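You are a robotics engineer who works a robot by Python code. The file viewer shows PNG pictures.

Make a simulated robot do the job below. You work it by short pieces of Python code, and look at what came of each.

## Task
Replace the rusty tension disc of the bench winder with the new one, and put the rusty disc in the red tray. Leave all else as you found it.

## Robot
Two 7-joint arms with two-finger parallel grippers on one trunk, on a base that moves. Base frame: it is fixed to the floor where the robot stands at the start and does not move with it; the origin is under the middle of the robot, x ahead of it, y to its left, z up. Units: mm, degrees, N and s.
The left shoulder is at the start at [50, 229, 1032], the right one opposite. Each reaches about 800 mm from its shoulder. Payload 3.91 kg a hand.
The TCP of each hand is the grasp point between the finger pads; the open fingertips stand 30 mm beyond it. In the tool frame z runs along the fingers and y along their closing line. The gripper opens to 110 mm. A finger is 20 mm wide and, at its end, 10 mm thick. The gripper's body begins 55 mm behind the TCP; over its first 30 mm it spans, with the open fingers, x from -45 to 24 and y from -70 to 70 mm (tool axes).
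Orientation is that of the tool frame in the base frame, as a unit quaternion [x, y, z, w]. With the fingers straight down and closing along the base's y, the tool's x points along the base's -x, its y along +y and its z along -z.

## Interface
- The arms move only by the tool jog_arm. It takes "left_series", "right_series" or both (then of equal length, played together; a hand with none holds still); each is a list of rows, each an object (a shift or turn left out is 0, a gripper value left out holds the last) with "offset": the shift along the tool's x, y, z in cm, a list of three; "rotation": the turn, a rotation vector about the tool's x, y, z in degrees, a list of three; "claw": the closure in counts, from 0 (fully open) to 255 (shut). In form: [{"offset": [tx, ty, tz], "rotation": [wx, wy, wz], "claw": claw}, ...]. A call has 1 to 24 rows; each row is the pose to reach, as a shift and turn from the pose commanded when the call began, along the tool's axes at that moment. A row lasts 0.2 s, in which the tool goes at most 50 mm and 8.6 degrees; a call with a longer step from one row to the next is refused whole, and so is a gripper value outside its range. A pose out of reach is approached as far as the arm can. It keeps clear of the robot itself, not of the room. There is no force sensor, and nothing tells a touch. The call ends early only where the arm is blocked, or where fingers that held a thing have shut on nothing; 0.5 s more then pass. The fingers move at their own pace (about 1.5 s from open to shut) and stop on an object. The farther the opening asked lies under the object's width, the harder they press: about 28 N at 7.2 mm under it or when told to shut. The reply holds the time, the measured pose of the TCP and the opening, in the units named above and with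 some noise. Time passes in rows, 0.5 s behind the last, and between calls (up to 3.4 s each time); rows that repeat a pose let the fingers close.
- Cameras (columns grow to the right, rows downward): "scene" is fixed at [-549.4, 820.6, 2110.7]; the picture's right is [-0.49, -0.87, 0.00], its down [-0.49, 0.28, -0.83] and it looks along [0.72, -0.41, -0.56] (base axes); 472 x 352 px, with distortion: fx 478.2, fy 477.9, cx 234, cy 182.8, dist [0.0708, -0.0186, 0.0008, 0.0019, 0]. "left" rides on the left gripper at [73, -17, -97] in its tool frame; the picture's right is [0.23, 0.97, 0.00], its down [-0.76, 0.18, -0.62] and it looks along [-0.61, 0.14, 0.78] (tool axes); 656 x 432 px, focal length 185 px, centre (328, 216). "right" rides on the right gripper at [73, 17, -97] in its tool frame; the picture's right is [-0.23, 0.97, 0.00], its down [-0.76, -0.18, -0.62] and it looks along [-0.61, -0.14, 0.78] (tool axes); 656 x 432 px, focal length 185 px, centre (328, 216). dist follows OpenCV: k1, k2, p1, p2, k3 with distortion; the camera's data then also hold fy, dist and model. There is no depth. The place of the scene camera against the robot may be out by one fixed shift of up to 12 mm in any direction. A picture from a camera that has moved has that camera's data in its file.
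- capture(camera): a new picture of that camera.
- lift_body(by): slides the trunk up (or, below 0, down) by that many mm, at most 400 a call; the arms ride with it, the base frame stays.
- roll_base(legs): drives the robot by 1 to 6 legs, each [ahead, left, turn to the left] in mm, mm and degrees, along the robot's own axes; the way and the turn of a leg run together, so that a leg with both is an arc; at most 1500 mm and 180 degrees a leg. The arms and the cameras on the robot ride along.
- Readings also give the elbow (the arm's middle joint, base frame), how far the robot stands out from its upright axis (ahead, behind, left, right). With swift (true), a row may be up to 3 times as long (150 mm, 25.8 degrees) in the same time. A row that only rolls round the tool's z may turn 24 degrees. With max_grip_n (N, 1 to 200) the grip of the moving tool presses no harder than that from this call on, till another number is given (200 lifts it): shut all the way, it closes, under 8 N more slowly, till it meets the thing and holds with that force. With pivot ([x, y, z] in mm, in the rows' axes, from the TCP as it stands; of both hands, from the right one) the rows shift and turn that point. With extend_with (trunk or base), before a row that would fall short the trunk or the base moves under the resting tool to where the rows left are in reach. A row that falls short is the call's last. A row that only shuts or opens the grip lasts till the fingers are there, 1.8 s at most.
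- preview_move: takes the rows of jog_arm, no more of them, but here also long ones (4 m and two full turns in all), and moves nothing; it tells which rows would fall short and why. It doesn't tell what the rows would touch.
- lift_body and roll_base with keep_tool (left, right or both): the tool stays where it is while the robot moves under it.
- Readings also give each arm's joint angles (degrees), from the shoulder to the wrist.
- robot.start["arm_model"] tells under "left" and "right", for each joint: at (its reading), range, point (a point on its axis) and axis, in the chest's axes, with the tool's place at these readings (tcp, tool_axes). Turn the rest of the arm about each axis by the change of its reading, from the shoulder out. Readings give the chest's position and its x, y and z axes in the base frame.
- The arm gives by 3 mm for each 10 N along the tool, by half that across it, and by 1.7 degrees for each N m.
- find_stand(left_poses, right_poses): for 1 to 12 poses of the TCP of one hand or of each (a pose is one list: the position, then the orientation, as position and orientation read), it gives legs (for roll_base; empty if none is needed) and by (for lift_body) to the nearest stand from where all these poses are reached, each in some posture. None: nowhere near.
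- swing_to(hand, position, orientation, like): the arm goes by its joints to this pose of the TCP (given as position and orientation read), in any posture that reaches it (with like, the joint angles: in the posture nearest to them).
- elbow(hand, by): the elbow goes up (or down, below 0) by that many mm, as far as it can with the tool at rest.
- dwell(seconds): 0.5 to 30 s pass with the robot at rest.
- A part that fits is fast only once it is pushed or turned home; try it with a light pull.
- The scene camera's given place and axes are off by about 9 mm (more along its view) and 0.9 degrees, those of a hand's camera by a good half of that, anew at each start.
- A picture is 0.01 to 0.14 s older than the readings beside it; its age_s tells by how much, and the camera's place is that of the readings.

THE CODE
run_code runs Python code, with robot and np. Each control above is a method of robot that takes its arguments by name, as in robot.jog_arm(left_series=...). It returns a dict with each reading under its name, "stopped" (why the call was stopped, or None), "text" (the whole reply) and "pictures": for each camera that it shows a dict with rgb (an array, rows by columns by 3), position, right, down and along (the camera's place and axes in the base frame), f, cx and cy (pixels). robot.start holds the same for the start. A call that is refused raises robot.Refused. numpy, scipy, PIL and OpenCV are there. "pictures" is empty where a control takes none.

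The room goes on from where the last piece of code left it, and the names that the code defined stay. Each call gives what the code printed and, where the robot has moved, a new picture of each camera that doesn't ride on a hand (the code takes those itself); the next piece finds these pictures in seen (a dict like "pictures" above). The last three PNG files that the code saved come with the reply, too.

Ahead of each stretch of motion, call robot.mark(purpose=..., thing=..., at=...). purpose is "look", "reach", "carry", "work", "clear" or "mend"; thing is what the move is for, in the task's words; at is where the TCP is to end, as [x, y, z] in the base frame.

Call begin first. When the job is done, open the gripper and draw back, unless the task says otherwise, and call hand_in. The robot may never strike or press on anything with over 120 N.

Request:
begin()

```text
The code runs in /workdir/runs/start0.
time_s: 0.0
left_position: [405.5, 437.0, 1062.5]
left_orientation: [-0.001, 1.0, -0.001, -0.001]
left_gripper_width: 109.8
left_joint angles: [-16.0, 122.7, 27.7, 87.6, 121.3, -98.9, 12.7]
left_elbow: [113.7, 485.4, 1195.0]
right_position: [286.7, 29.4, 1076.4]
right_orientation: [0.001, 1.0, 0.0, 0.0]
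right_gripper_width: 110.0
right_joint angles: [106.8, 3.9, -60.8, 100.3, -65.9, 115.2, -73.7]
right_elbow: [344.7, -229.9, 1130.0]
trunk travel left (down, up): [-252.0, 251.0]
robot x, y, heading: [1.5, -0.2, 0.2]
stands out: [452.0, 295.0, 552.0, 295.0]
chest position: [-0.6, -0.9, 1031.8]
chest axes: [[1.0, 0.0, 0.0], [0.0, 1.0, 0.0], [0.0, 0.0, 1.0]]
at 0 s; pictures: scene
```

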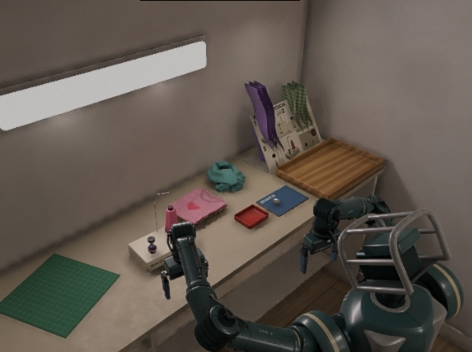

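```python
from PIL import Image
import json
print(robot.start.keys())
print({k:v for k,v in robot.start.items() if k not in('pictures','text')})
def save(p,name,sc=2,box=None):
    im=Image.fromarray(np.asarray(p['rgb']).astype(np.uint8))
    if box: im=im.crop(box)
    im=im.resize((int(im.width*sc),int(im.height*sc)),Image.LANCZOS); im.save(name)
P={}
for c in ['scene','left','right']:
    r=robot.capture(camera=c); P[c]=r['pictures'][c]
    print(c,{k:v for k,v in P[c].items() if k!='rgb'})
save(P['scene'],'s.png',6,(110,160,330,310))
save(P['left'],'l.png');save(P['right'],'r.png')
```

```text
dict_keys(['stopped', 'text', 'time_s', 'left_position', 'left_orientation', 'left_gripper_width', 'left_joint angles', 'left_elbow', 'right_position', 'right_orientation', 'right_gripper_width', 'right_joint angles', 'right_elbow', 'trunk travel left (down, up)', 'robot x, y, heading', 'stands out', 'chest position', 'chest axes', 'pictures', 'arm_model'])
{'stopped': None, 'time_s': 0.0, 'left_position': [405.5, 437.0, 1062.5], 'left_orientation': [-0.001, 1.0, -0.001, -0.001], 'left_gripper_width': 109.8, 'left_joint angles': [-16.0, 122.7, 27.7, 87.6, 121.3, -98.9, 12.7], 'left_elbow': [113.7, 485.4, 1195.0], 'right_position': [286.7, 29.4, 1076.4], 'right_orientation': [0.001, 1.0, 0.0, 0.0], 'right_gripper_width': 110.0, 'right_joint angles': [106.8, 3.9, -60.8, 100.3, -65.9, 115.2, -73.7], 'right_elbow': [344.7, -229.9, 1130.0], 'trunk travel left (down, up)': [-252.0, 251.0], 'robot x, y, heading': [1.5, -0.2, 0.2], 'stands out': [452.0, 295.0, 552.0, 295.0], 'chest position': [-0.6, -0.9, 1031.8], 'chest axes': [[1.0, 0.0, 0.0], [0.0, 1.0, 0.0], [0.0, 0.0, 1.0]], 'arm_model': {'left': {'at': [-15.95, 122.69, 27.71, 87.59, 121.27, -98.89, 12.65], 'range': [[-66.0, 170.0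], [-23.0, 147.0], [-147.0, 147.0], [2.0, 144.0], [-164.0, 164.0], [-115.0, 115.0], [-172.0, 172.0]], 'point': [[50.0, 164.6, 0.0], [50.0, 229.0, 0.0], [63.8, 307.3, 48.3], [115.2, 484.9, 163.6], [209.9, 481.2, 188.7], [406.6, 437.3, 220.3], [406.6, 437.3, 165.3]], 'axis': [[0.0, -1.0, 0.0], [0.9615, 0.0, -0.2749], [-0.1485, -0.8416, -0.5193], [0.2422, 0.4781, -0.8442], [-0.9642, 0.2155, -0.1546], [-0.2181, -0.9759, -0.0004], [-0.0002, -0.0004, 1.0]], 'slides': [False, False, False, False, False, False, False], 'tcp': [406.7, 437.3, 30.3], 'tool_axes': [[-1.0, -0.001, -0.0002], [-0.001, 1.0, 0.0004], [0.0002, 0.0004, -1.0]]}, 'right': {'at': [106.75, 3.91, -60.77, 100.34, -65.87, 115.16, -73.7], 'range': [[-66.0, 170.0], [-23.0, 147.0], [-147.0, 147.0], [2.0, 144.0], [-164.0, 164.0], [-115.0, 115.0], [-172.0, 172.0]], 'point': [[50.0, -164.6, 0.0], [50.0, -229.0, 0.0], [138.8, -235.3, 26.7], [344.5, -232.7, 98.8], [338.6, -147.5, 147.1], [286.8, 29.7, 233.8], [286.8, 29.7, 178.8]], 'axis': [[0.0, -1.0, 0.0], [0.2883, 0.0, -0.9576], [0.9553, -0.0682, 0.2876], [-0.2834, -0.4871, 0.8261], [-0.2539, 0.8688, 0.4252], [-0.9598, -0.2806, 0.0001], [-0.0001, 0.0, -1.0]], 'slides': [False, False, False, False, False, False, False], 'tcp': [286.8, 29.7, 43.8], 'tool_axes': [[-1.0, 0.0002, 0.0001], [0.0002, 1.0, 0.0], [-0.0001, 0.0, -1.0]]}}}
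scene {'position': array([-549.4,  820.6, 2110.7]), 'right': array([-0.4942, -0.8693,  0.    ]), 'down': array([-0.4853,  0.2759, -0.8297]), 'along': array([ 0.7213, -0.4101, -0.5582]), 'f': 478.2, 'cx': 234.0, 'cy': 182.8, 'fy': 477.9, 'dist': array([ 0.0708, -0.0186,  0.0008,  0.0019,  0.    ]), 'model': 'radial', 'age_s': 0.108}
left {'position': array([ 334.8,  420. , 1160.7]), 'right': array([-0.2283,  0.9736,  0.001 ]), 'down': array([0.7618, 0.1779, 0.6229]), 'along': array([ 0.6062,  0.1429, -0.7823]), 'f': 184.6, 'cx': 328.0, 'cy': 216.0, 'age_s': 0.105}
right {'position': array([ 214.2,   46.3, 1173.6]), 'right': array([ 2.279e-01,  9.737e-01, -7.000e-04]), 'down': array([ 0.7613, -0.1777,  0.6236]), 'along': array([ 0.6071, -0.1427, -0.7817]), 'f': 184.6, 'cx': 328.0, 'cy': 216.0, 'age_s': 0.103}
at 0 s; pictures: s.png, l.png, r.png
```

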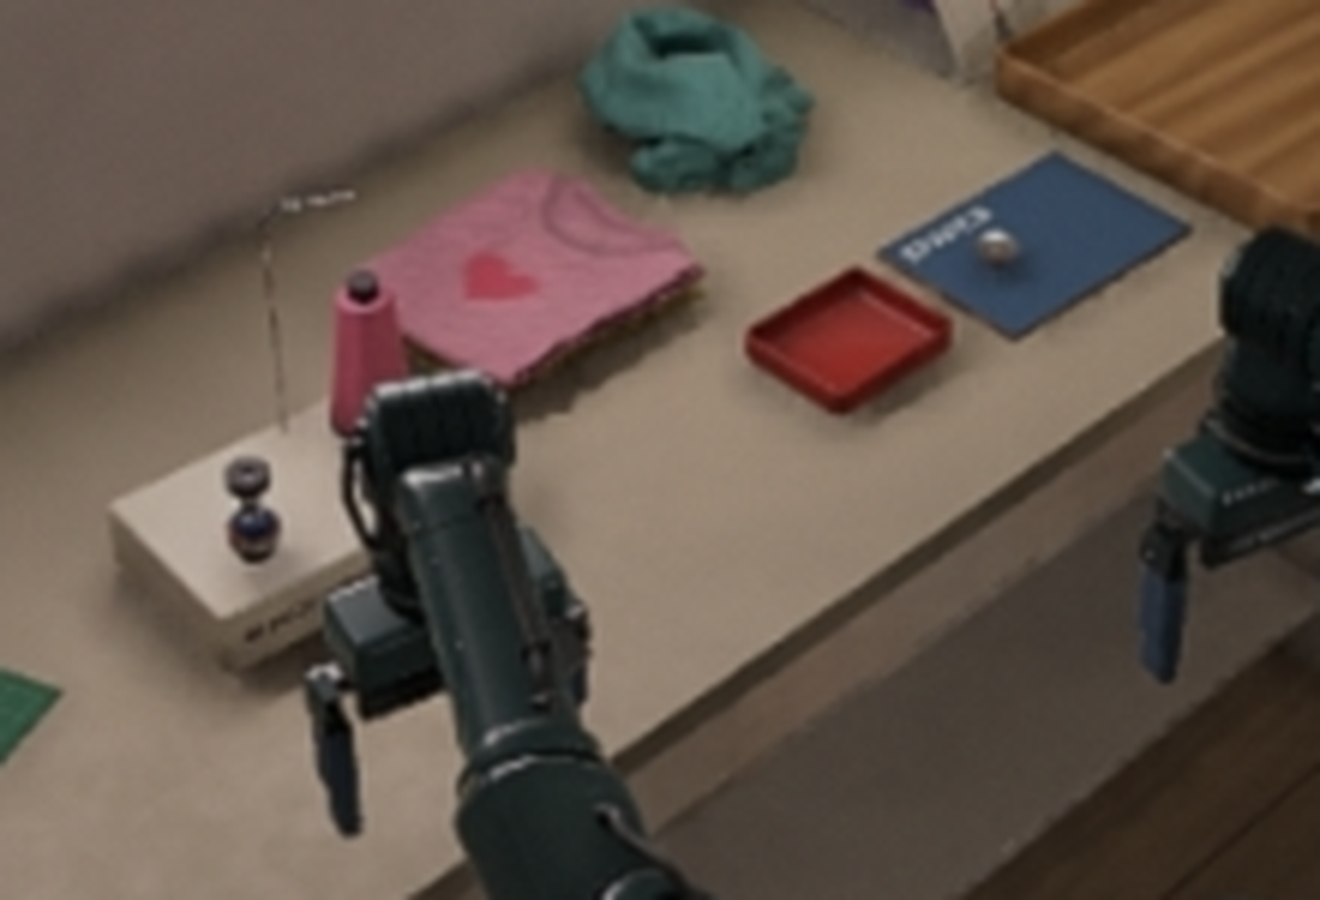

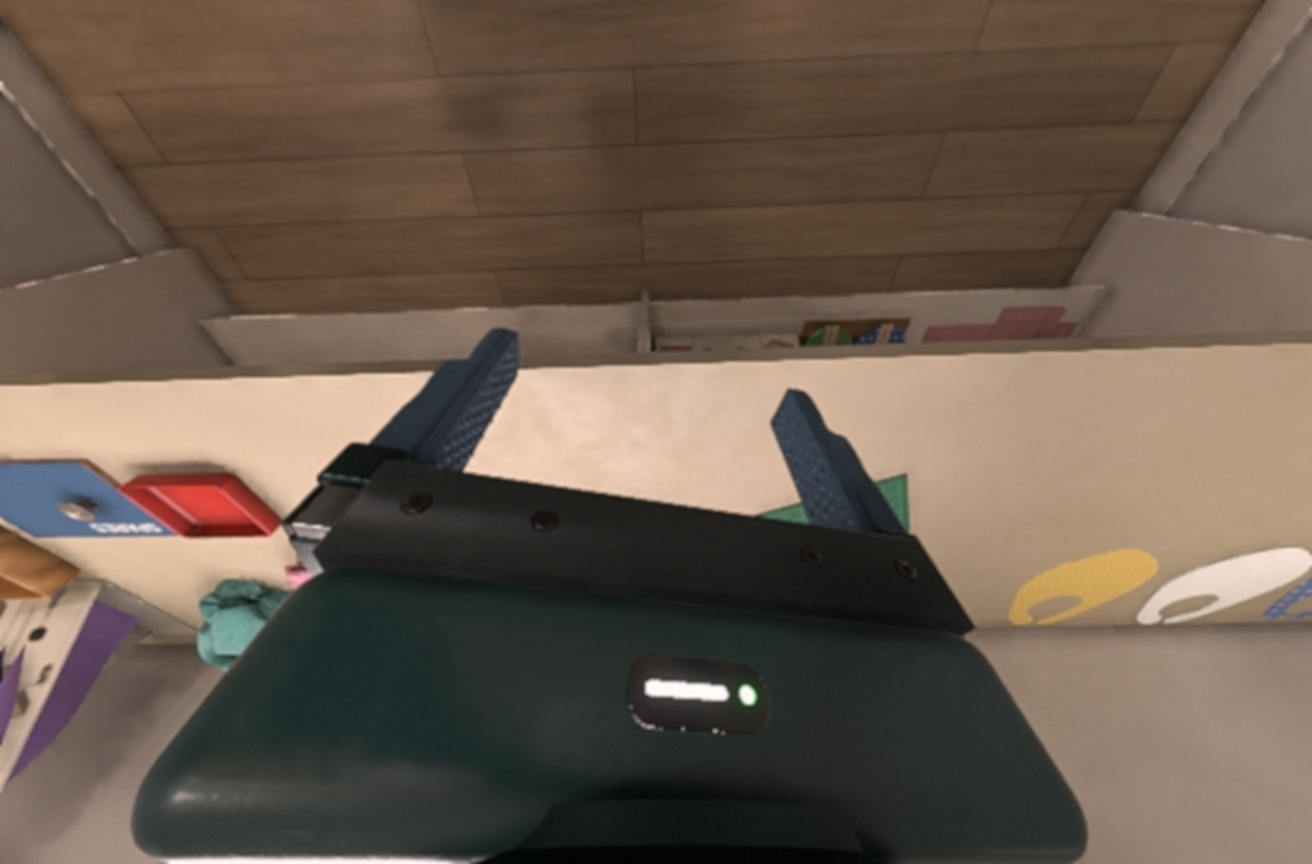

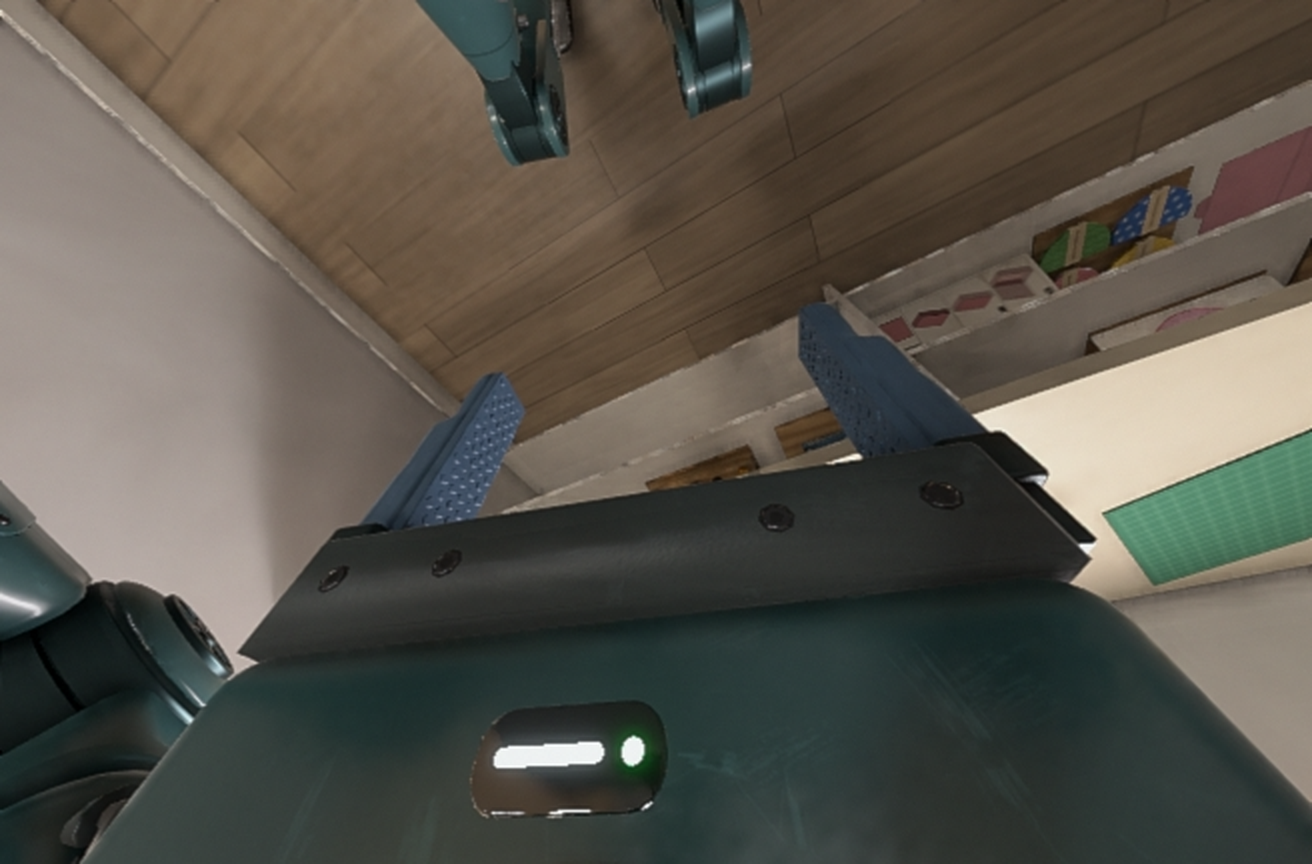

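```python
import cv2
from scipy.spatial.transform import Rotation as Rot
np.set_printoptions(precision=1,suppress=True)
def ray(p,u,v):
    K=np.array([[p['f'],0,p['cx']],[0,p.get('fy',p['f']),p['cy']],[0,0,1]])
    d=np.array(p.get('dist',np.zeros(5)),float)
    x,y=cv2.undistortPoints(np.array([[[u,v]]],float),K,d)[0,0]
    w=x*np.array(p['right'])+y*np.array(p['down'])+np.array(p['along'])
    return np.array(p['position'],float),w/np.linalg.norm(w)
def onz(p,u,v,z):
    o,d=ray(p,u,v);return o+d*(z-o[2])/d[2]
def proj(p,X):
    X=np.atleast_2d(np.array(X,float))-p['position']
    c=np.stack([X@p['right'],X@p['down'],X@p['along']],1)
    K=np.array([[p['f'],0,p['cx']],[0,p.get('fy',p['f']),p['cy']],[0,0,1]])
    d=np.array(p.get('dist',np.zeros(5)),float)
    return cv2.projectPoints(c,np.zeros(3),np.zeros(3),K,d)[0].reshape(-1,2)
def tri(obs):
    A=np.zeros((3,3));b=np.zeros(3)
    R=[ray(*o) for o in obs]
    for o,d in R:
        M=np.eye(3)-np.outer(d,d);A+=M;b+=M@o
    X=np.linalg.solve(A,b)
    return X,[round(float(np.linalg.norm(np.cross(X-o,d))),1) for o,d in R]
def avg(cam,n=12):
    ps=[robot.capture(camera=cam)['pictures'][cam] for i in range(n)]
    p=dict(ps[-1]);p['rgb']=np.mean([q['rgb'].astype(float) for q in ps],0)
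    for k in ['position','right','down','along']: p[k]=np.mean([q[k] for q in ps],0)
    return p
S=avg('scene');L=avg('left');print(robot.capture(camera='scene').get('time_s'))
s=lambda x,y:(S,110+(x+.5)/6-.5,160+(y+.5)/6-.5)
l=lambda x,y:(L,x/2-.25,y/2-.25)
print('new disc',tri([s(997,245),l(78,510)]))
print('mat c',tri([s(1015,337),l(87,461)]))
print('green',tri([(S,120,275),l(907,474)]))
print('tray',tri([s(838,395),l(232,475)]))
save(S,'s.png',12,(120,185,210,285))
save(S,'s2.png',12,(225,180,315,240))
save(L,'l.png',8,(0,215,160,290))
```

```text
None
new disc (array([ 840.5, -182.6,  868.9]), [2.1, 2.1])
mat c (array([ 763.2, -145.9,  851.4]), [0.5, 0.5])
green (array([ 481.1,  597.2, 1049.4]), [50.8, 50.8])
tray (array([767.6,  -6. , 845.7]), [6.2, 6.2])
at 0 s; pictures: s.png, s2.png, l.png
```

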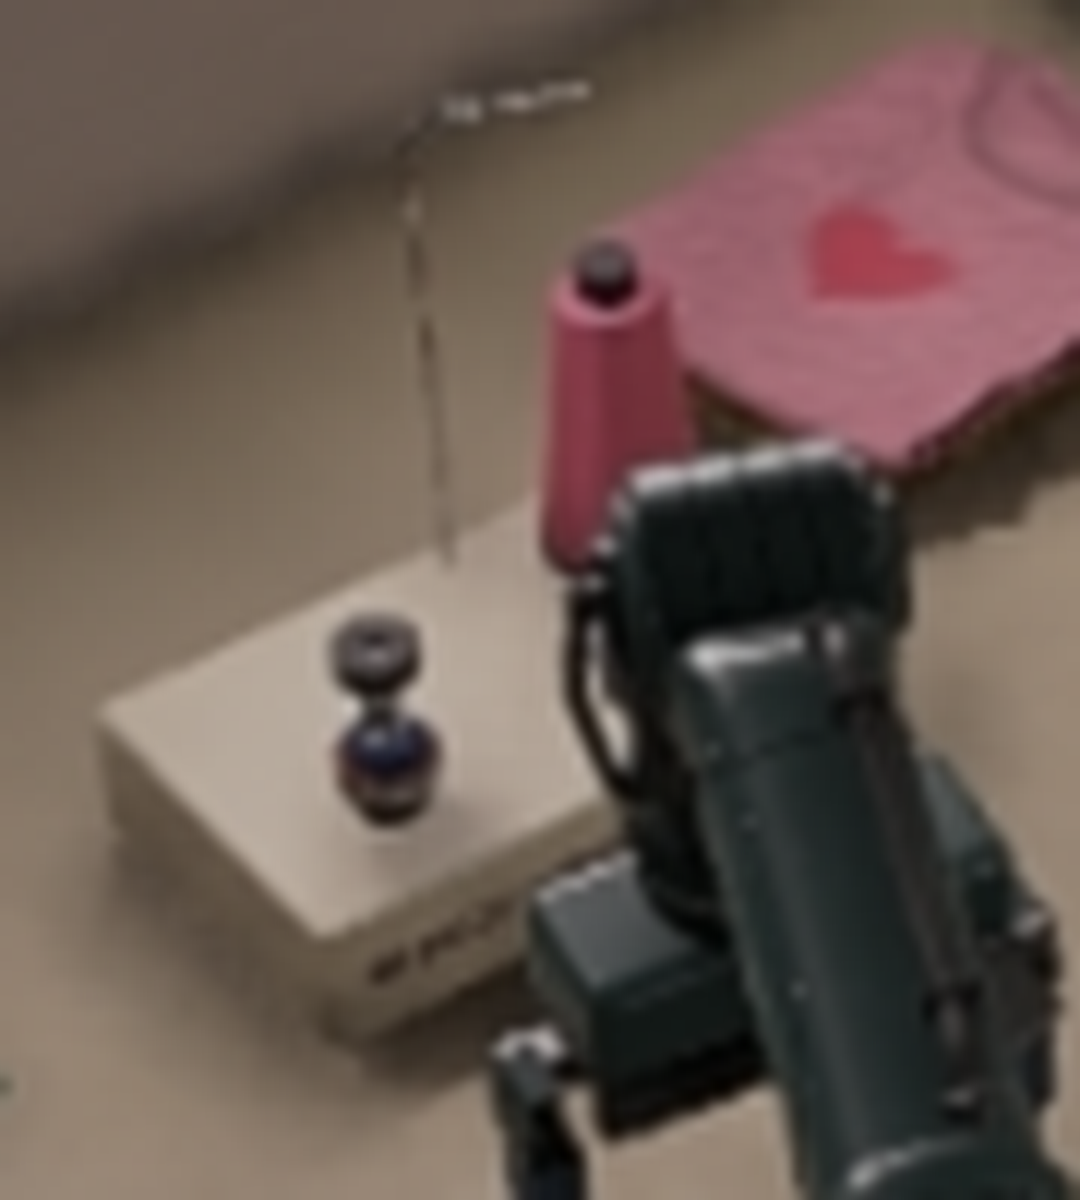

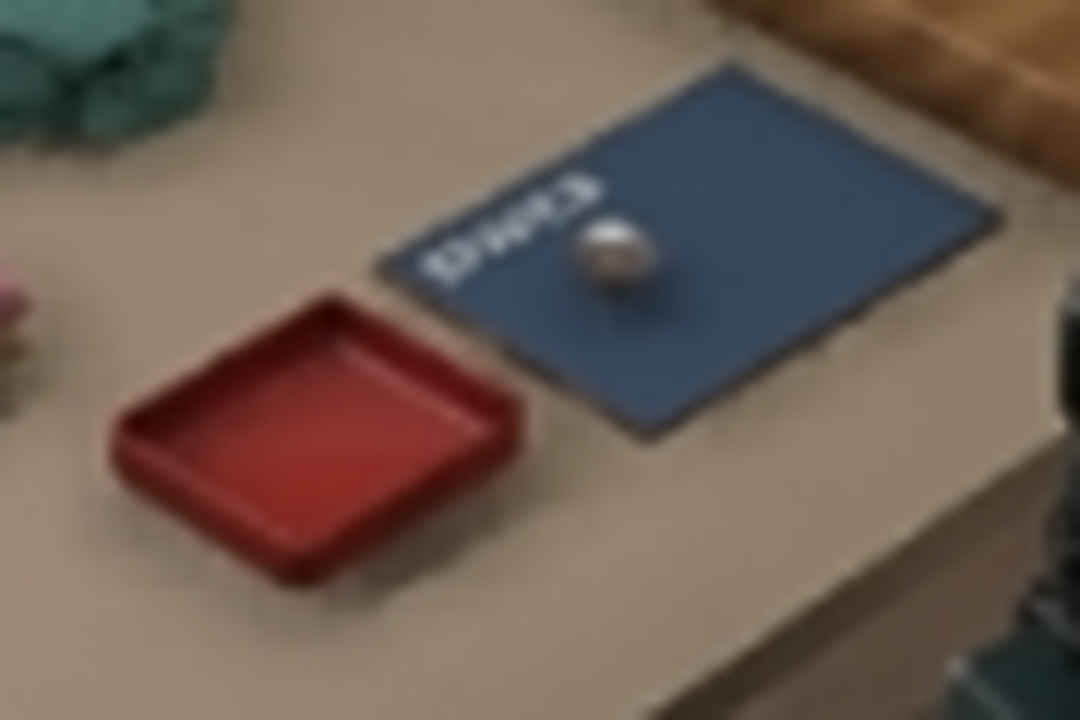

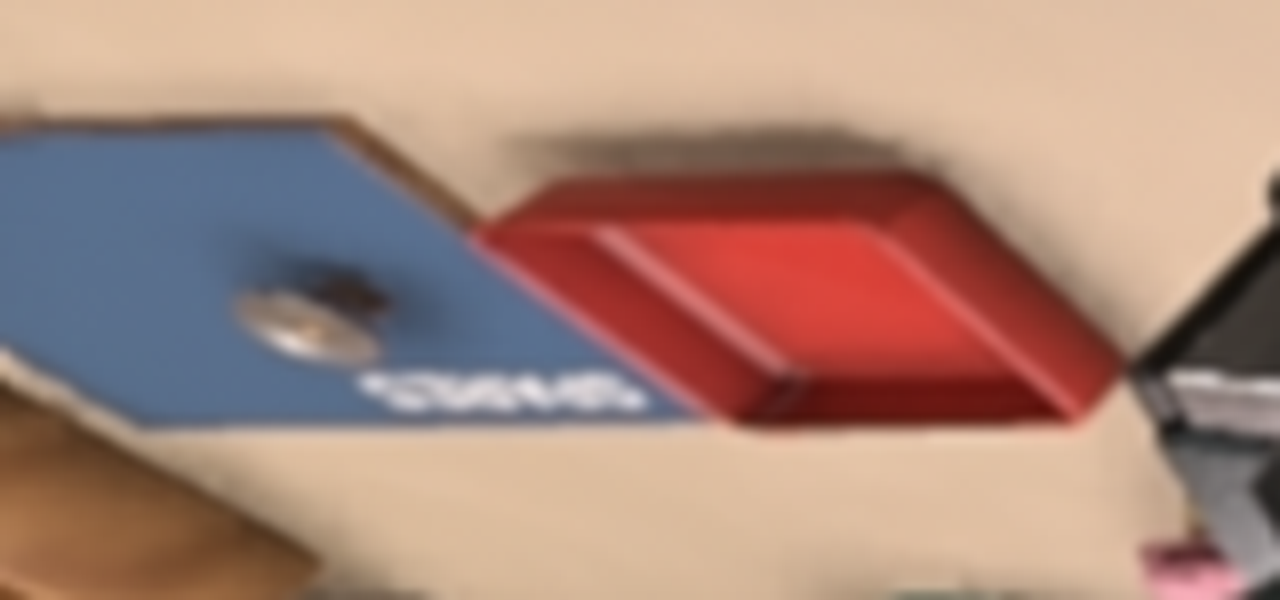

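```python
a=lambda x,y:(S,120+(x+.5)/12-.5,185+(y+.5)/12-.5)
b=lambda x,y:(S,225+(x+.5)/12-.5,180+(y+.5)/12-.5)
l8=lambda x,y:(L,(x+.5)/8-.5,215+(y+.5)/8-.5)
print('tray rim',tri([b(298,550),l8(872,228)]),tri([b(522,402),l8(478,235)]),tri([b(332,295),l8(735,425)]),tri([b(112,432),l8(1078,418)]))
print('green',tri([(S,68,337),l(907,474)]))
Z=845
for n,q in dict(edge1=s(620,750),edge2=s(1215,340),wb=a(345,1045),wb2=a(112,815),mat1=b(648,440),mat2=b(1003,215),mat3=b(730,62),mat4=b(375,268),g=(S,120,275),g2=(S,68,337),shirt=s(510,385),shirt2=s(705,270)).items(): print(n,onz(*q,Z))
print('edge L',onz(*l(600,366),Z),onz(*l(100,380),Z))
for z in (885,895,905):
  print(z,[onz(*a(*q),z) for q in [(322,935),(100,712),(388,810),(450,565),(590,560)]])
for z in (940,960,980,1000): print(z,onz(*a(375,645),z))
for z in (1050,1080,1110): print(z,onz(*a(405,130),z),onz(*a(590,88),z),onz(*a(605,260),z))
```

```text
tray rim (array([743.4,  12.7, 875.7]), [0.9, 0.9]) (array([775.5, -99.4, 874.2]), [1.8, 1.8]) (array([858.7, -73.4, 876.4]), [3.0, 3.0]) (array([828. ,  35.4, 877. ]), [2.7, 2.7])
green (array([574.3, 783. , 850. ]), [4.1, 4.1])
edge1 [553.9 280.6 845. ]
edge2 [ 697.7 -273.   845. ]
wb [730.6 458.2 845. ]
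wb2 [866.5 485.5 845. ]
mat1 [ 768.4 -148.4  845. ]
mat2 [ 817.1 -342.   845. ]
mat3 [ 952.6 -311.6  845. ]
mat4 [ 905.  -118.4  845. ]
g [766.  554.1 845. ]
g2 [584.2 783.2 845. ]
shirt [899.8 187.2 845. ]
shirt2 [950.6   3.1 845. ]
edge L [512.6 406.5 845. ] [639.5 -68.5 845. ]
885 [array([738.1, 458.6, 885. ]), array([870.3, 483.2, 885. ]), array([780.9, 420.5, 885. ]), array([883.1, 358.5, 885. ]), array([862.5, 317.3, 885. ])]
895 [array([727.6, 461.6, 895. ]), array([858.7, 486. , 895. ]), array([770.1, 423.7, 895. ]), array([871.5, 362.3, 895. ]), array([851. , 321.4, 895. ])]
905 [array([717.1, 464.5, 905. ]), array([847.2, 488.7, 905. ]), array([759.2, 427. , 905. ]), array([859.8, 366.1, 905. ]), array([839.5, 325.5, 905. ])]
940 [794.3 414.  940. ]
960 [771.3 421.  960. ]
980 [748.3 427.9 980. ]
1000 [ 725.4  434.9 1000. ]
1050 [ 898.8  351.9 1050. ] [ 891.3  291.6 1050. ] [ 803.4  324.1 1050. ]
1080 [ 857.9  365.1 1080. ] [ 850.5  306.5 1080. ] [ 765.2  338.2 1080. ]
1110 [ 816.9  378.4 1110. ] [ 809.8  321.5 1110. ] [ 726.9  352.2 1110. ]
at 0 s; pictures: none, as the robot has not moved
```

```python
Rr=avg('right',4)
th=np.radians(14.6); N=np.array([np.cos(th),np.sin(th),0]);T=np.array([-np.sin(th),np.cos(th),0]);UP=np.array([0,0,1.])
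def B(n,t,z): return n*N+t*T+z*UP
def toB(p): return np.array([p@N,p@T,p[2]])
print('wheels',onz(Rr,268,80,30),onz(Rr,360,54,30))
print('shelf',[toB(onz(*l(*q),0)) for q in [(232,315),(1072,283),(185,250),(1120,210)]])
print('edge',[toB(onz(*q,850)) for q in [s(620,750),s(1215,340),l(600,366),l(100,380),l(1200,346)]])
def Q(yaw,tilt=0):  # yaw in base frame
    return Rot.from_euler('z',yaw,degrees=True)*Rot.from_euler('y',-tilt,degrees=True)*Rot.from_quat([0,1,0,0])
def pose(p,yaw): return [float(x) for x in list(p)+list(Q(yaw).as_quat())]
post=np.array([770,424.])
print(robot.find_stand(left_poses=[pose([*post,980],0),pose([*post,1040],0)],right_poses=[pose([*post,940],30),pose([*post,1020],30),pose([840,-183,895],15),pose([801,-31,890],15)]))
AM=robot.start['arm_model']
from scipy.optimize import least_squares
def fk(h,q):
    m=AM[h];R=np.eye(3);t=np.zeros(3);pts=[]
    for i in range(7):
        p=np.array(m['point'][i]);ax=np.array(m['axis'][i]);ax=ax/np.linalg.norm(ax)
        pts.append(R@p+t)
        Ri=Rot.from_rotvec(ax*np.radians(q[i]-m['at'][i])).as_matrix()
        t=R@(p-Ri@p)+t;R=R@Ri
    return R@np.array(m['tcp'])+t,R@np.array(m['tool_axes']).T,np.array(pts)
for e in (2,10,20,30,40,50,60):
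    q=list(AM['right']['at']);q[3]=e;p=fk('right',q)[2];print(e,np.linalg.norm(p[5]-p[1]))
```

```text
wheels [ 188.5 -256.2   30. ] [195.7 202.9  30. ]
shelf [array([  838.5, -1046.7,     0. ]), array([ 804.5, 1578.4,    0. ]), array([  647.6, -1040.6,     0. ]), array([ 612.6, 1579.2,    0. ])]
edge [array([603.1, 135.1, 850. ]), array([ 602.6, -434.7,  850. ]), array([595.9, 265.1, 850. ]), array([ 598.9, -218.8,  850. ]), array([589.3, 812.1, 850. ])]
{'stopped': None, 'text': 'legs: [[375.0, 300.0, 0.0], [0.0, 0.0, 15.0]]\nby: 0.0', 'legs': [[375.0, 300.0, 0.0], [0.0, 0.0, 15.0]], 'by': 0.0, 'pictures': {}}
2 610.6282302533508
10 611.1871941301807
20 607.7007692461937
30 599.590637848246
40 586.9185751690409
50 569.7811108066081
60 548.3088024378394
at 0 s; pictures: scene
```

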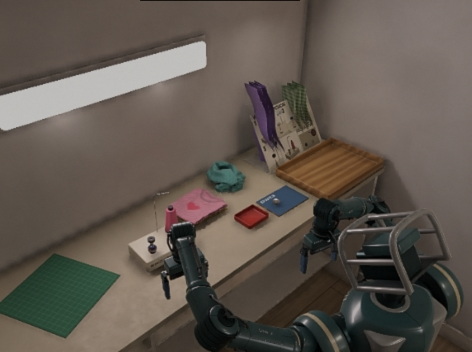

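```python
robot.mark(purpose='reach',thing='bench winder',at=[float(x) for x in B(765,587,1062)])
r=robot.roll_base(legs=[[338,195,14.6]]);print(r['text'])
L1=avg('left',8);R1=avg('right',8);S1=avg('scene',8)
save(L1,'l.png');save(R1,'r.png');save(S1,'s.png',8,(110,170,260,300))
```

```text
time_s: 2.7
left_position: [596.1, 757.8, 1062.5]
left_orientation: [-0.124, 0.992, 0.0, 0.0]
left_gripper_width: 109.8
left_joint angles: [-16.0, 122.7, 27.7, 87.6, 121.3, -98.9, 12.7]
left_elbow: [300.5, 733.1, 1197.2]
right_position: [578.2, 333.9, 1075.3]
right_orientation: [-0.125, 0.992, 0.0, 0.0]
right_gripper_width: 110.0
right_joint angles: [106.8, 3.9, -60.8, 100.3, -65.9, 115.2, -73.7]
right_elbow: [700.1, 93.5, 1131.6]
trunk travel left (down, up): [-252.0, 251.0]
robot x, y, heading: [306.0, 230.7, 14.3]
stands out: [452.0, 295.0, 552.0, 295.0]
chest position: [308.2, 234.3, 1033.6]
chest axes: [[0.9696, 0.2448, -0.0002], [-0.2448, 0.9696, -0.0001], [0.0001, 0.0001, 1.0]]
at 3 s; pictures: scene, l.png, r.png, s.png
```

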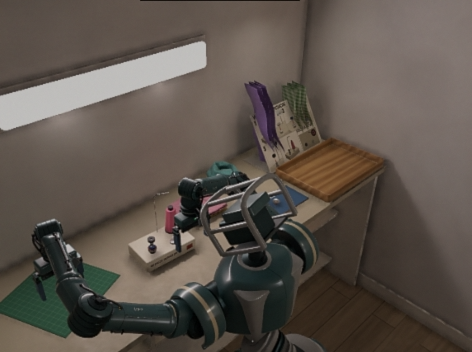

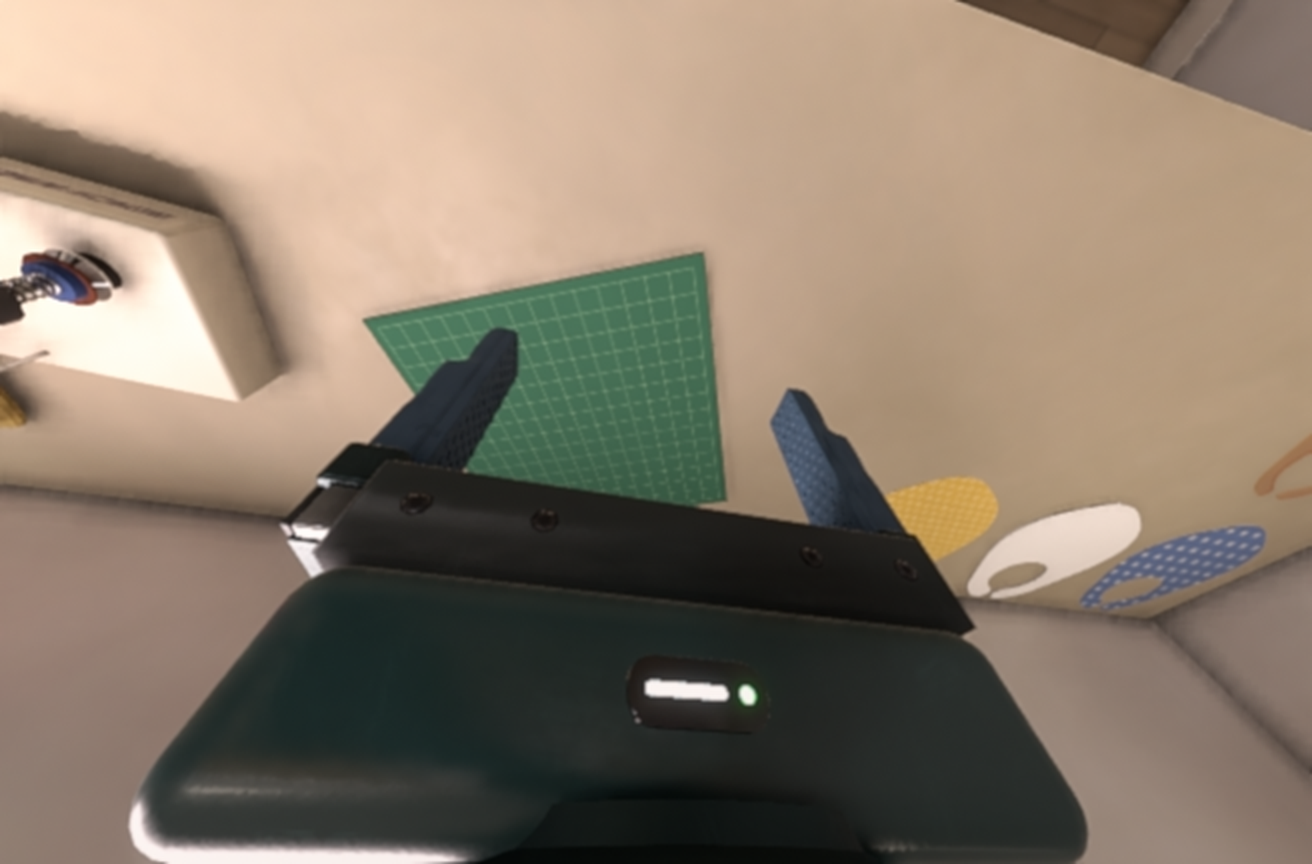

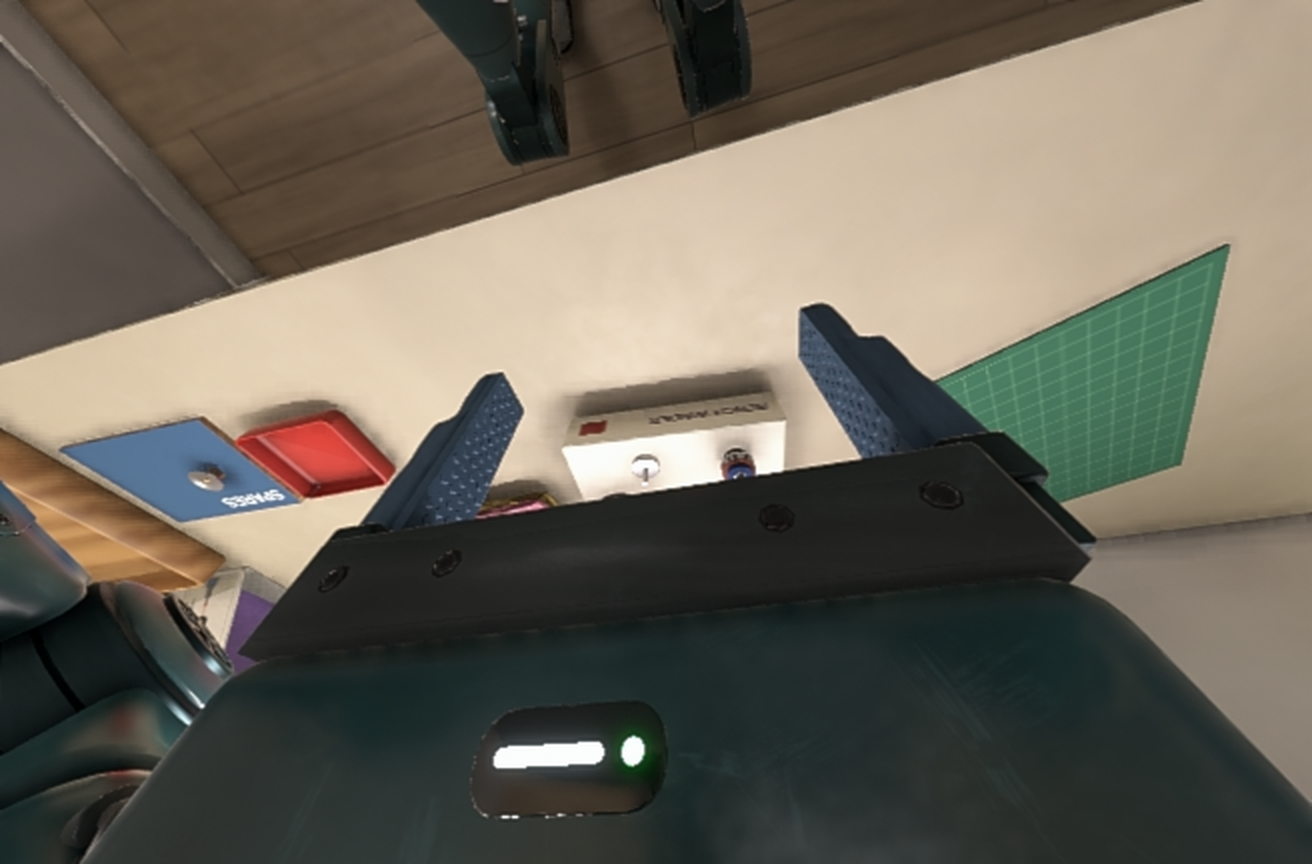

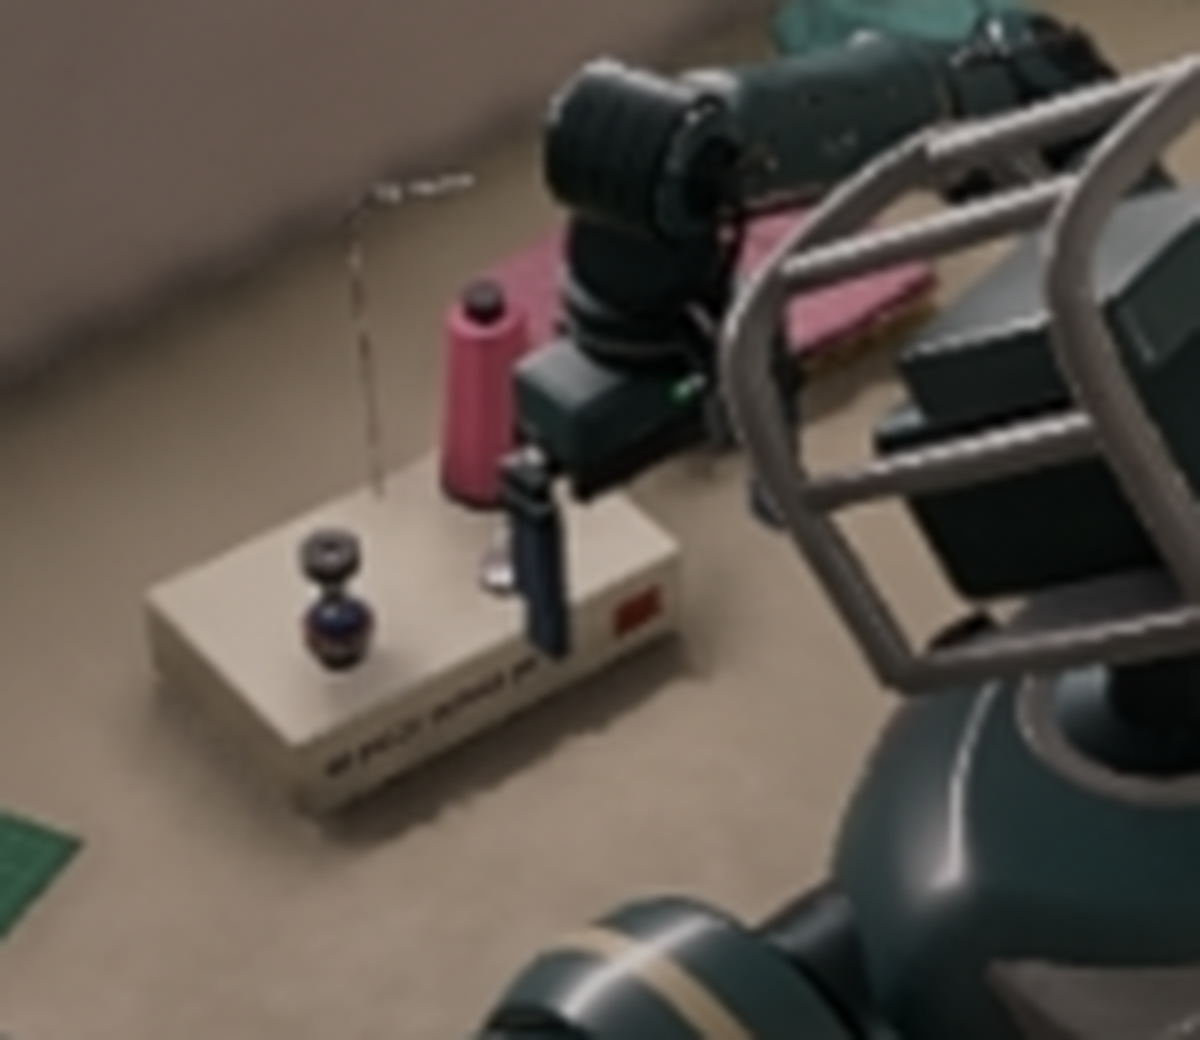

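```python
from PIL import ImageDraw
def samp(p,X,shape):
    uv=proj(p,X).astype(np.float32).reshape(*shape,2)
    return cv2.remap(np.asarray(p['rgb'],np.float32),uv[...,0],uv[...,1],cv2.INTER_CUBIC)
def proj(p,X):
    X=np.atleast_2d(np.array(X,float))-p['position']
    z=X@p['along'];x=X@p['right']/z;y=X@p['down']/z
    if 'dist' in p:
        k1,k2,p1,p2,k3=p['dist'];r2=x*x+y*y;g=1+k1*r2+k2*r2*r2
        x,y=x*g+2*p1*x*y+p2*(r2+2*x*x),y*g+p1*(r2+2*y*y)+2*p2*x*y
    return np.stack([p['cx']+p['f']*x,p['cy']+p.get('fy',p['f'])*y],1)
def virt(p,c,w=80,h=110,k=8,gam=0.75):
    c=np.array(c,float);d=c-p['position'];D=np.linalg.norm(d);d/=D
    rt=np.cross(d,UP);rt/=np.linalg.norm(rt);dn=np.cross(d,rt)
    W,H=int(w*k),int(h*k);u,v=np.meshgrid(np.arange(W)-W/2,np.arange(H)-H/2)
    X=c+u.reshape(-1,1)/k*rt+v.reshape(-1,1)/k*dn
    im=255*(np.clip(samp(p,X,(H,W)),0,255)/255)**gam
    return dict(rgb=im,position=p['position'],right=rt,down=dn,along=d,f=D*k,cx=W/2,cy=H/2)
def cat(vs,name):
    Image.fromarray(np.hstack([np.clip(v['rgb'],0,255).astype(np.uint8) for v in vs])).save(name)
c=[770,424,930]
V=[virt(p,c,70,110,7) for p in (L1,R1,S1)];cat(V,'v.png')
cat([virt(R1,[770,350,890],300,160,4)],'w.png')
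cat([virt(R1,[840,-183,865],80,80,7),virt(L,[840,-183,865],80,80,7)],'n.png')
```

```text
at 3 s; pictures: v.png, w.png, n.png
```

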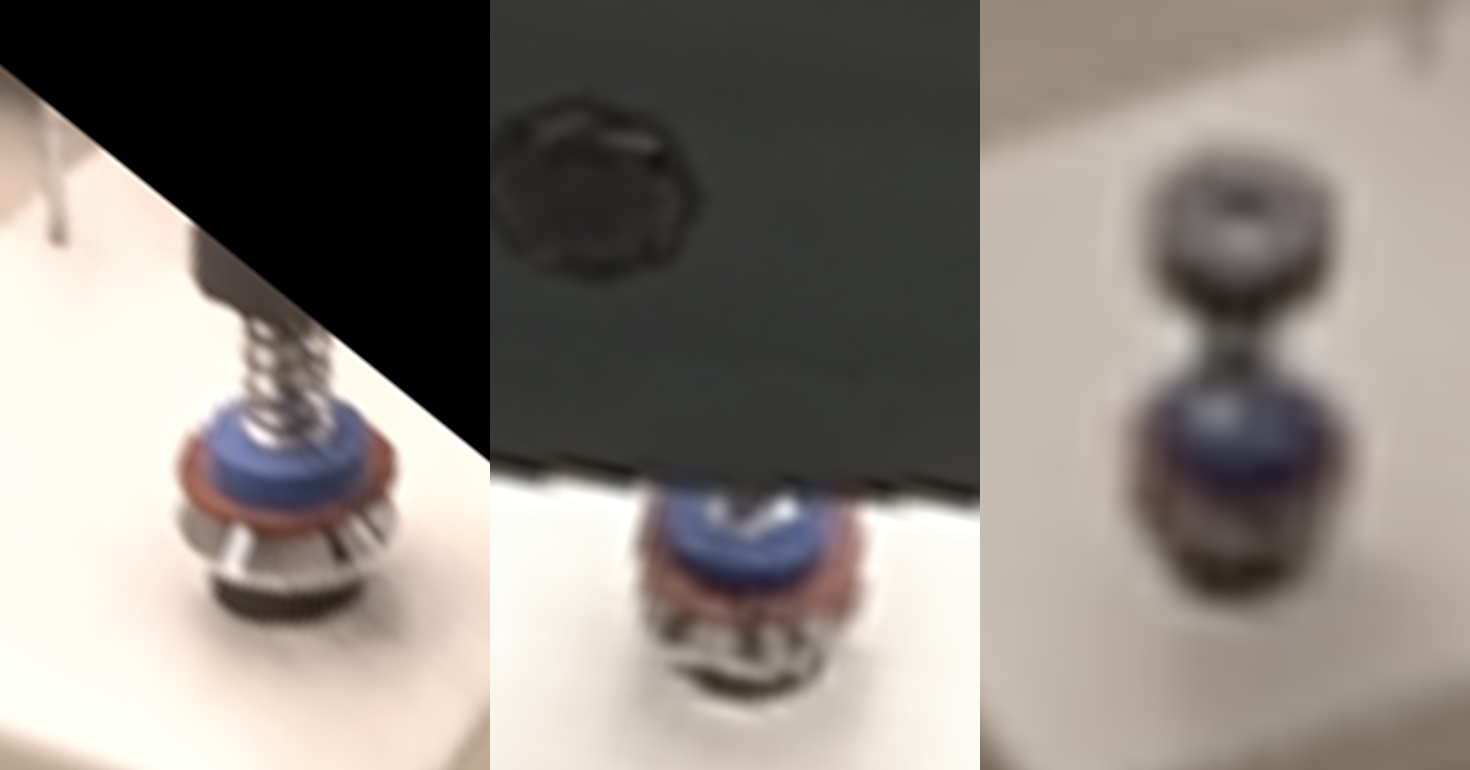

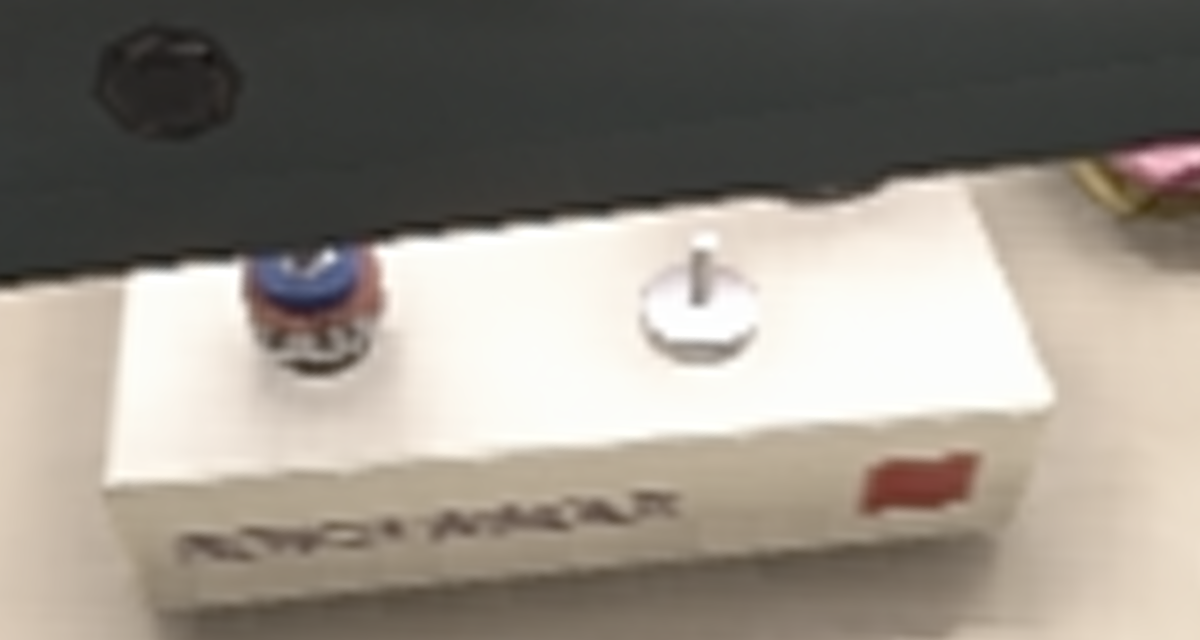

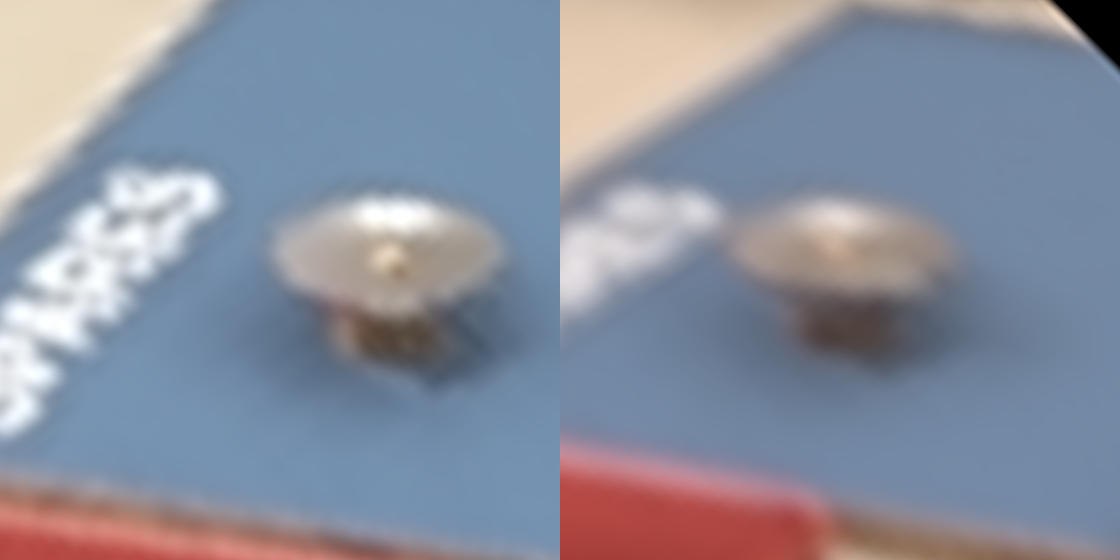

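```python
np.set_printoptions(precision=2,suppress=True)
print('rusty',tri([(V[0],288,468),(V[1],750-490,535),(V[2],1238-980,462)]),tri([(V[0],288,468),(V[1],750-490,535)]))
s8=lambda x,y:(S1,110+(x+.5)/8-.5,170+(y+.5)/8-.5)
print('cone',onz(*s8(485,475),897),'wire',onz(*s8(378,495),895),tri([s8(378,495),(V[0],58,242)]))
for z in(990,1000,1010,1020):print(onz(*s8(483,293),z))
for i in range(5):
    r=robot.capture(camera='left');p=r['pictures']['left'];print(p['position'],p['along']*1000,p['rgb'].mean())
print(r['text'],r.keys())
```

```text
rusty (array([764.96, 420.3 , 914.04]), [1.8, 5.8, 4.7]) (array([763.74, 418.67, 912.36]), [3.5, 3.5])
cone [858.75 311.57 897.  ] wire [872.98 362.65 895.  ] (array([861.4 , 365.53, 900.79]), [3.1, 3.1])
[880.12 296.06 990.  ]
[ 867.36  300.74 1000.  ]
[ 854.61  305.42 1010.  ]
[ 841.85  310.1  1020.  ]
[ 529.7  723.1 1159.7] [ 553.4  286.8 -782. ] 124.77429026460403
[ 529.7  723.1 1159.7] [ 553.4  286.8 -782. ] 123.09371706564288
[ 529.7  723.1 1159.7] [ 553.4  286.8 -782. ] 126.64475590936465
[ 529.7  723.1 1159.7] [ 553.4  286.8 -782. ] 126.60055917833483
[ 529.7  723.1 1159.7] [ 553.4  286.8 -782. ] 124.44684512383319
taken dict_keys(['stopped', 'text', 'taken', 'pictures'])
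at 3 s; pictures: none, as the robot has not moved
```

```python
from scipy.spatial.transform import Slerp
from scipy.interpolate import PchipInterpolator
CM={'left':dict(p=np.array([596.1,757.8,1062.5]),R=Q(14.25),c=0),'right':dict(p=np.array([578.2,333.9,1075.3]),R=Q(14.3),c=0)}
last={}
def claw(w): return float(np.clip(255*(1-w/110),0,255))
def yawof(R): 
    x=-R.as_matrix()[:,0];return np.degrees(np.arctan2(x[1],x[0]))
def rep(r):
    last.update(r)
    print('t',r['time_s'],'stopped:',r['stopped'],'chest',r.get('chest position'))
    for h in('left','right'):
        R=Rot.from_quat(r[h+'_orientation'])
        print(' ',h,r[h+'_position'],'cmd',CM[h]['p'],'yaw %.1f'%yawof(R),'z',R.as_matrix()[:2,2]*57.3,'w',r[h+'_gripper_width'],'q',r[h+'_joint angles'],'elb',r[h+'_elbow'])
def path(h,wps,yaw=None,w=None,v=40,wv=8,n=None,R1=None,rnd=0):
    c=CM[h];pts=np.array([c['p']]+[np.array(x,float) for x in wps])
    if rnd and len(pts)>2:
        out=[pts[0]]
        for i in range(1,len(pts)-1):
            a_,b_,c_=pts[i-1],pts[i],pts[i+1]
            la,lc=np.linalg.norm(a_-b_),np.linalg.norm(c_-b_)
            pa=b_+(a_-b_)*min(rnd/la,.5);pc=b_+(c_-b_)*min(rnd/lc,.5)
            out+=[(1-u)**2*pa+2*u*(1-u)*b_+u*u*pc for u in np.linspace(0,1,9)]
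        pts=np.array(out+[pts[-1]])
    d=np.r_[0,np.cumsum(np.linalg.norm(np.diff(pts,axis=0),axis=1)+1e-9)]
    if R1 is None: R1=c['R'] if yaw is None else Q(yaw)
    rv=(c['R'].inv()*R1).as_rotvec();ang=np.degrees(np.linalg.norm(rv))
    if n is None:
        n=max(1,int(np.ceil(max(d[-1]/v,ang/wv))));n+= (n>2)
    wt=np.ones(n)
    if n>3: wt[0]=wt[-1]=.5
    us=np.cumsum(wt)/wt.sum();c1=c['c'] if w is None else claw(w)
    return [(np.array([np.interp(u*d[-1],d,pts[:,k]) for k in range(3)]),c['R']*Rot.from_rotvec(rv*u),c1) for u in us]
def rows(h,ps):
    c=CM[h];Ri=c['R'].inv()
    return [dict(offset=[float(x) for x in Ri.apply(p-c['p'])/10],rotation=[float(x) for x in (Ri*R).as_rotvec(degrees=True)],claw=int(round(g))) for p,R,g in ps]
def go(left=None,right=None,preview=False,**kw):
    d={h:list(x) for h,x in(('left',left),('right',right)) if x}
    n=max(len(x) for x in d.values())
    for x in d.values(): x+=[x[-1]]*(n-len(x))
    args={h+'_series':rows(h,x) for h,x in d.items()}
    if preview: 
        print(robot.preview_move(**args)['text']);return
    r=robot.jog_arm(**args,**kw)
    for h,x in d.items(): CM[h]=dict(p=x[-1][0].copy(),R=x[-1][1],c=x[-1][2])
    rep(r)
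    if r['stopped']: print(r['text']);raise RuntimeError('stopped')
    return r
def mark(pu,thg,at): robot.mark(purpose=pu,thing=thg,at=[round(float(x),1) for x in at])
tg=B(825,345,990)
mark('reach','thumb nut of the bench winder',tg)
r=go(left=path('left',[tg],w=56));print(r['text'])
L2=avg('left');save(L2,'l.png')
V2=virt(L2,[766,421,930],90,110,9);cat([V2],'v.png')
```

```text
t 4.8 stopped: None chest [308.4, 234.7, 1033.9]
  left [713.5, 543.0, 989.2] cmd [711.4  541.82 990.  ] yaw 14.3 z [-0.01  0.11] w 56.5 q [-45.4, 143.8, 54.2, 94.6, 124.1, -82.8, 44.9] elb [445.9, 678.0, 1206.4]
  right [578.4, 334.2, 1075.3] cmd [ 578.2  333.9 1075.3] yaw 14.4 z [0. 0.] w 110.0 q [106.7, 3.9, -60.8, 100.4, -65.9, 115.1, -73.7] elb [700.1, 93.5, 1131.6]
time_s: 4.8
left_position: [713.5, 543.0, 989.2]
left_orientation: [-0.124, 0.992, 0.001, 0.0]
left_gripper_width: 56.5
left_joint angles: [-45.4, 143.8, 54.2, 94.6, 124.1, -82.8, 44.9]
left_elbow: [445.9, 678.0, 1206.4]
right_position: [578.4, 334.2, 1075.3]
right_orientation: [-0.125, 0.992, 0.0, 0.0]
right_gripper_width: 110.0
right_joint angles: [106.7, 3.9, -60.8, 100.4, -65.9, 115.1, -73.7]
right_elbow: [700.1, 93.5, 1131.6]
left joints allow a turn about the tool's z of: [220.0, -130.0]
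trunk travel left (down, up): [-252.0, 251.0]
robot x, y, heading: [306.3, 231.0, 14.3]
stands out: [515.0, 295.0, 473.0, 295.0]
chest position: [308.4, 234.7, 1033.9]
chest axes: [[0.9695, 0.2449, 0.0], [-0.2449, 0.9695, -0.0001], [-0.0001, 0.0001, 1.0]]
at 5 s; pictures: scene, l.png, v.png
```

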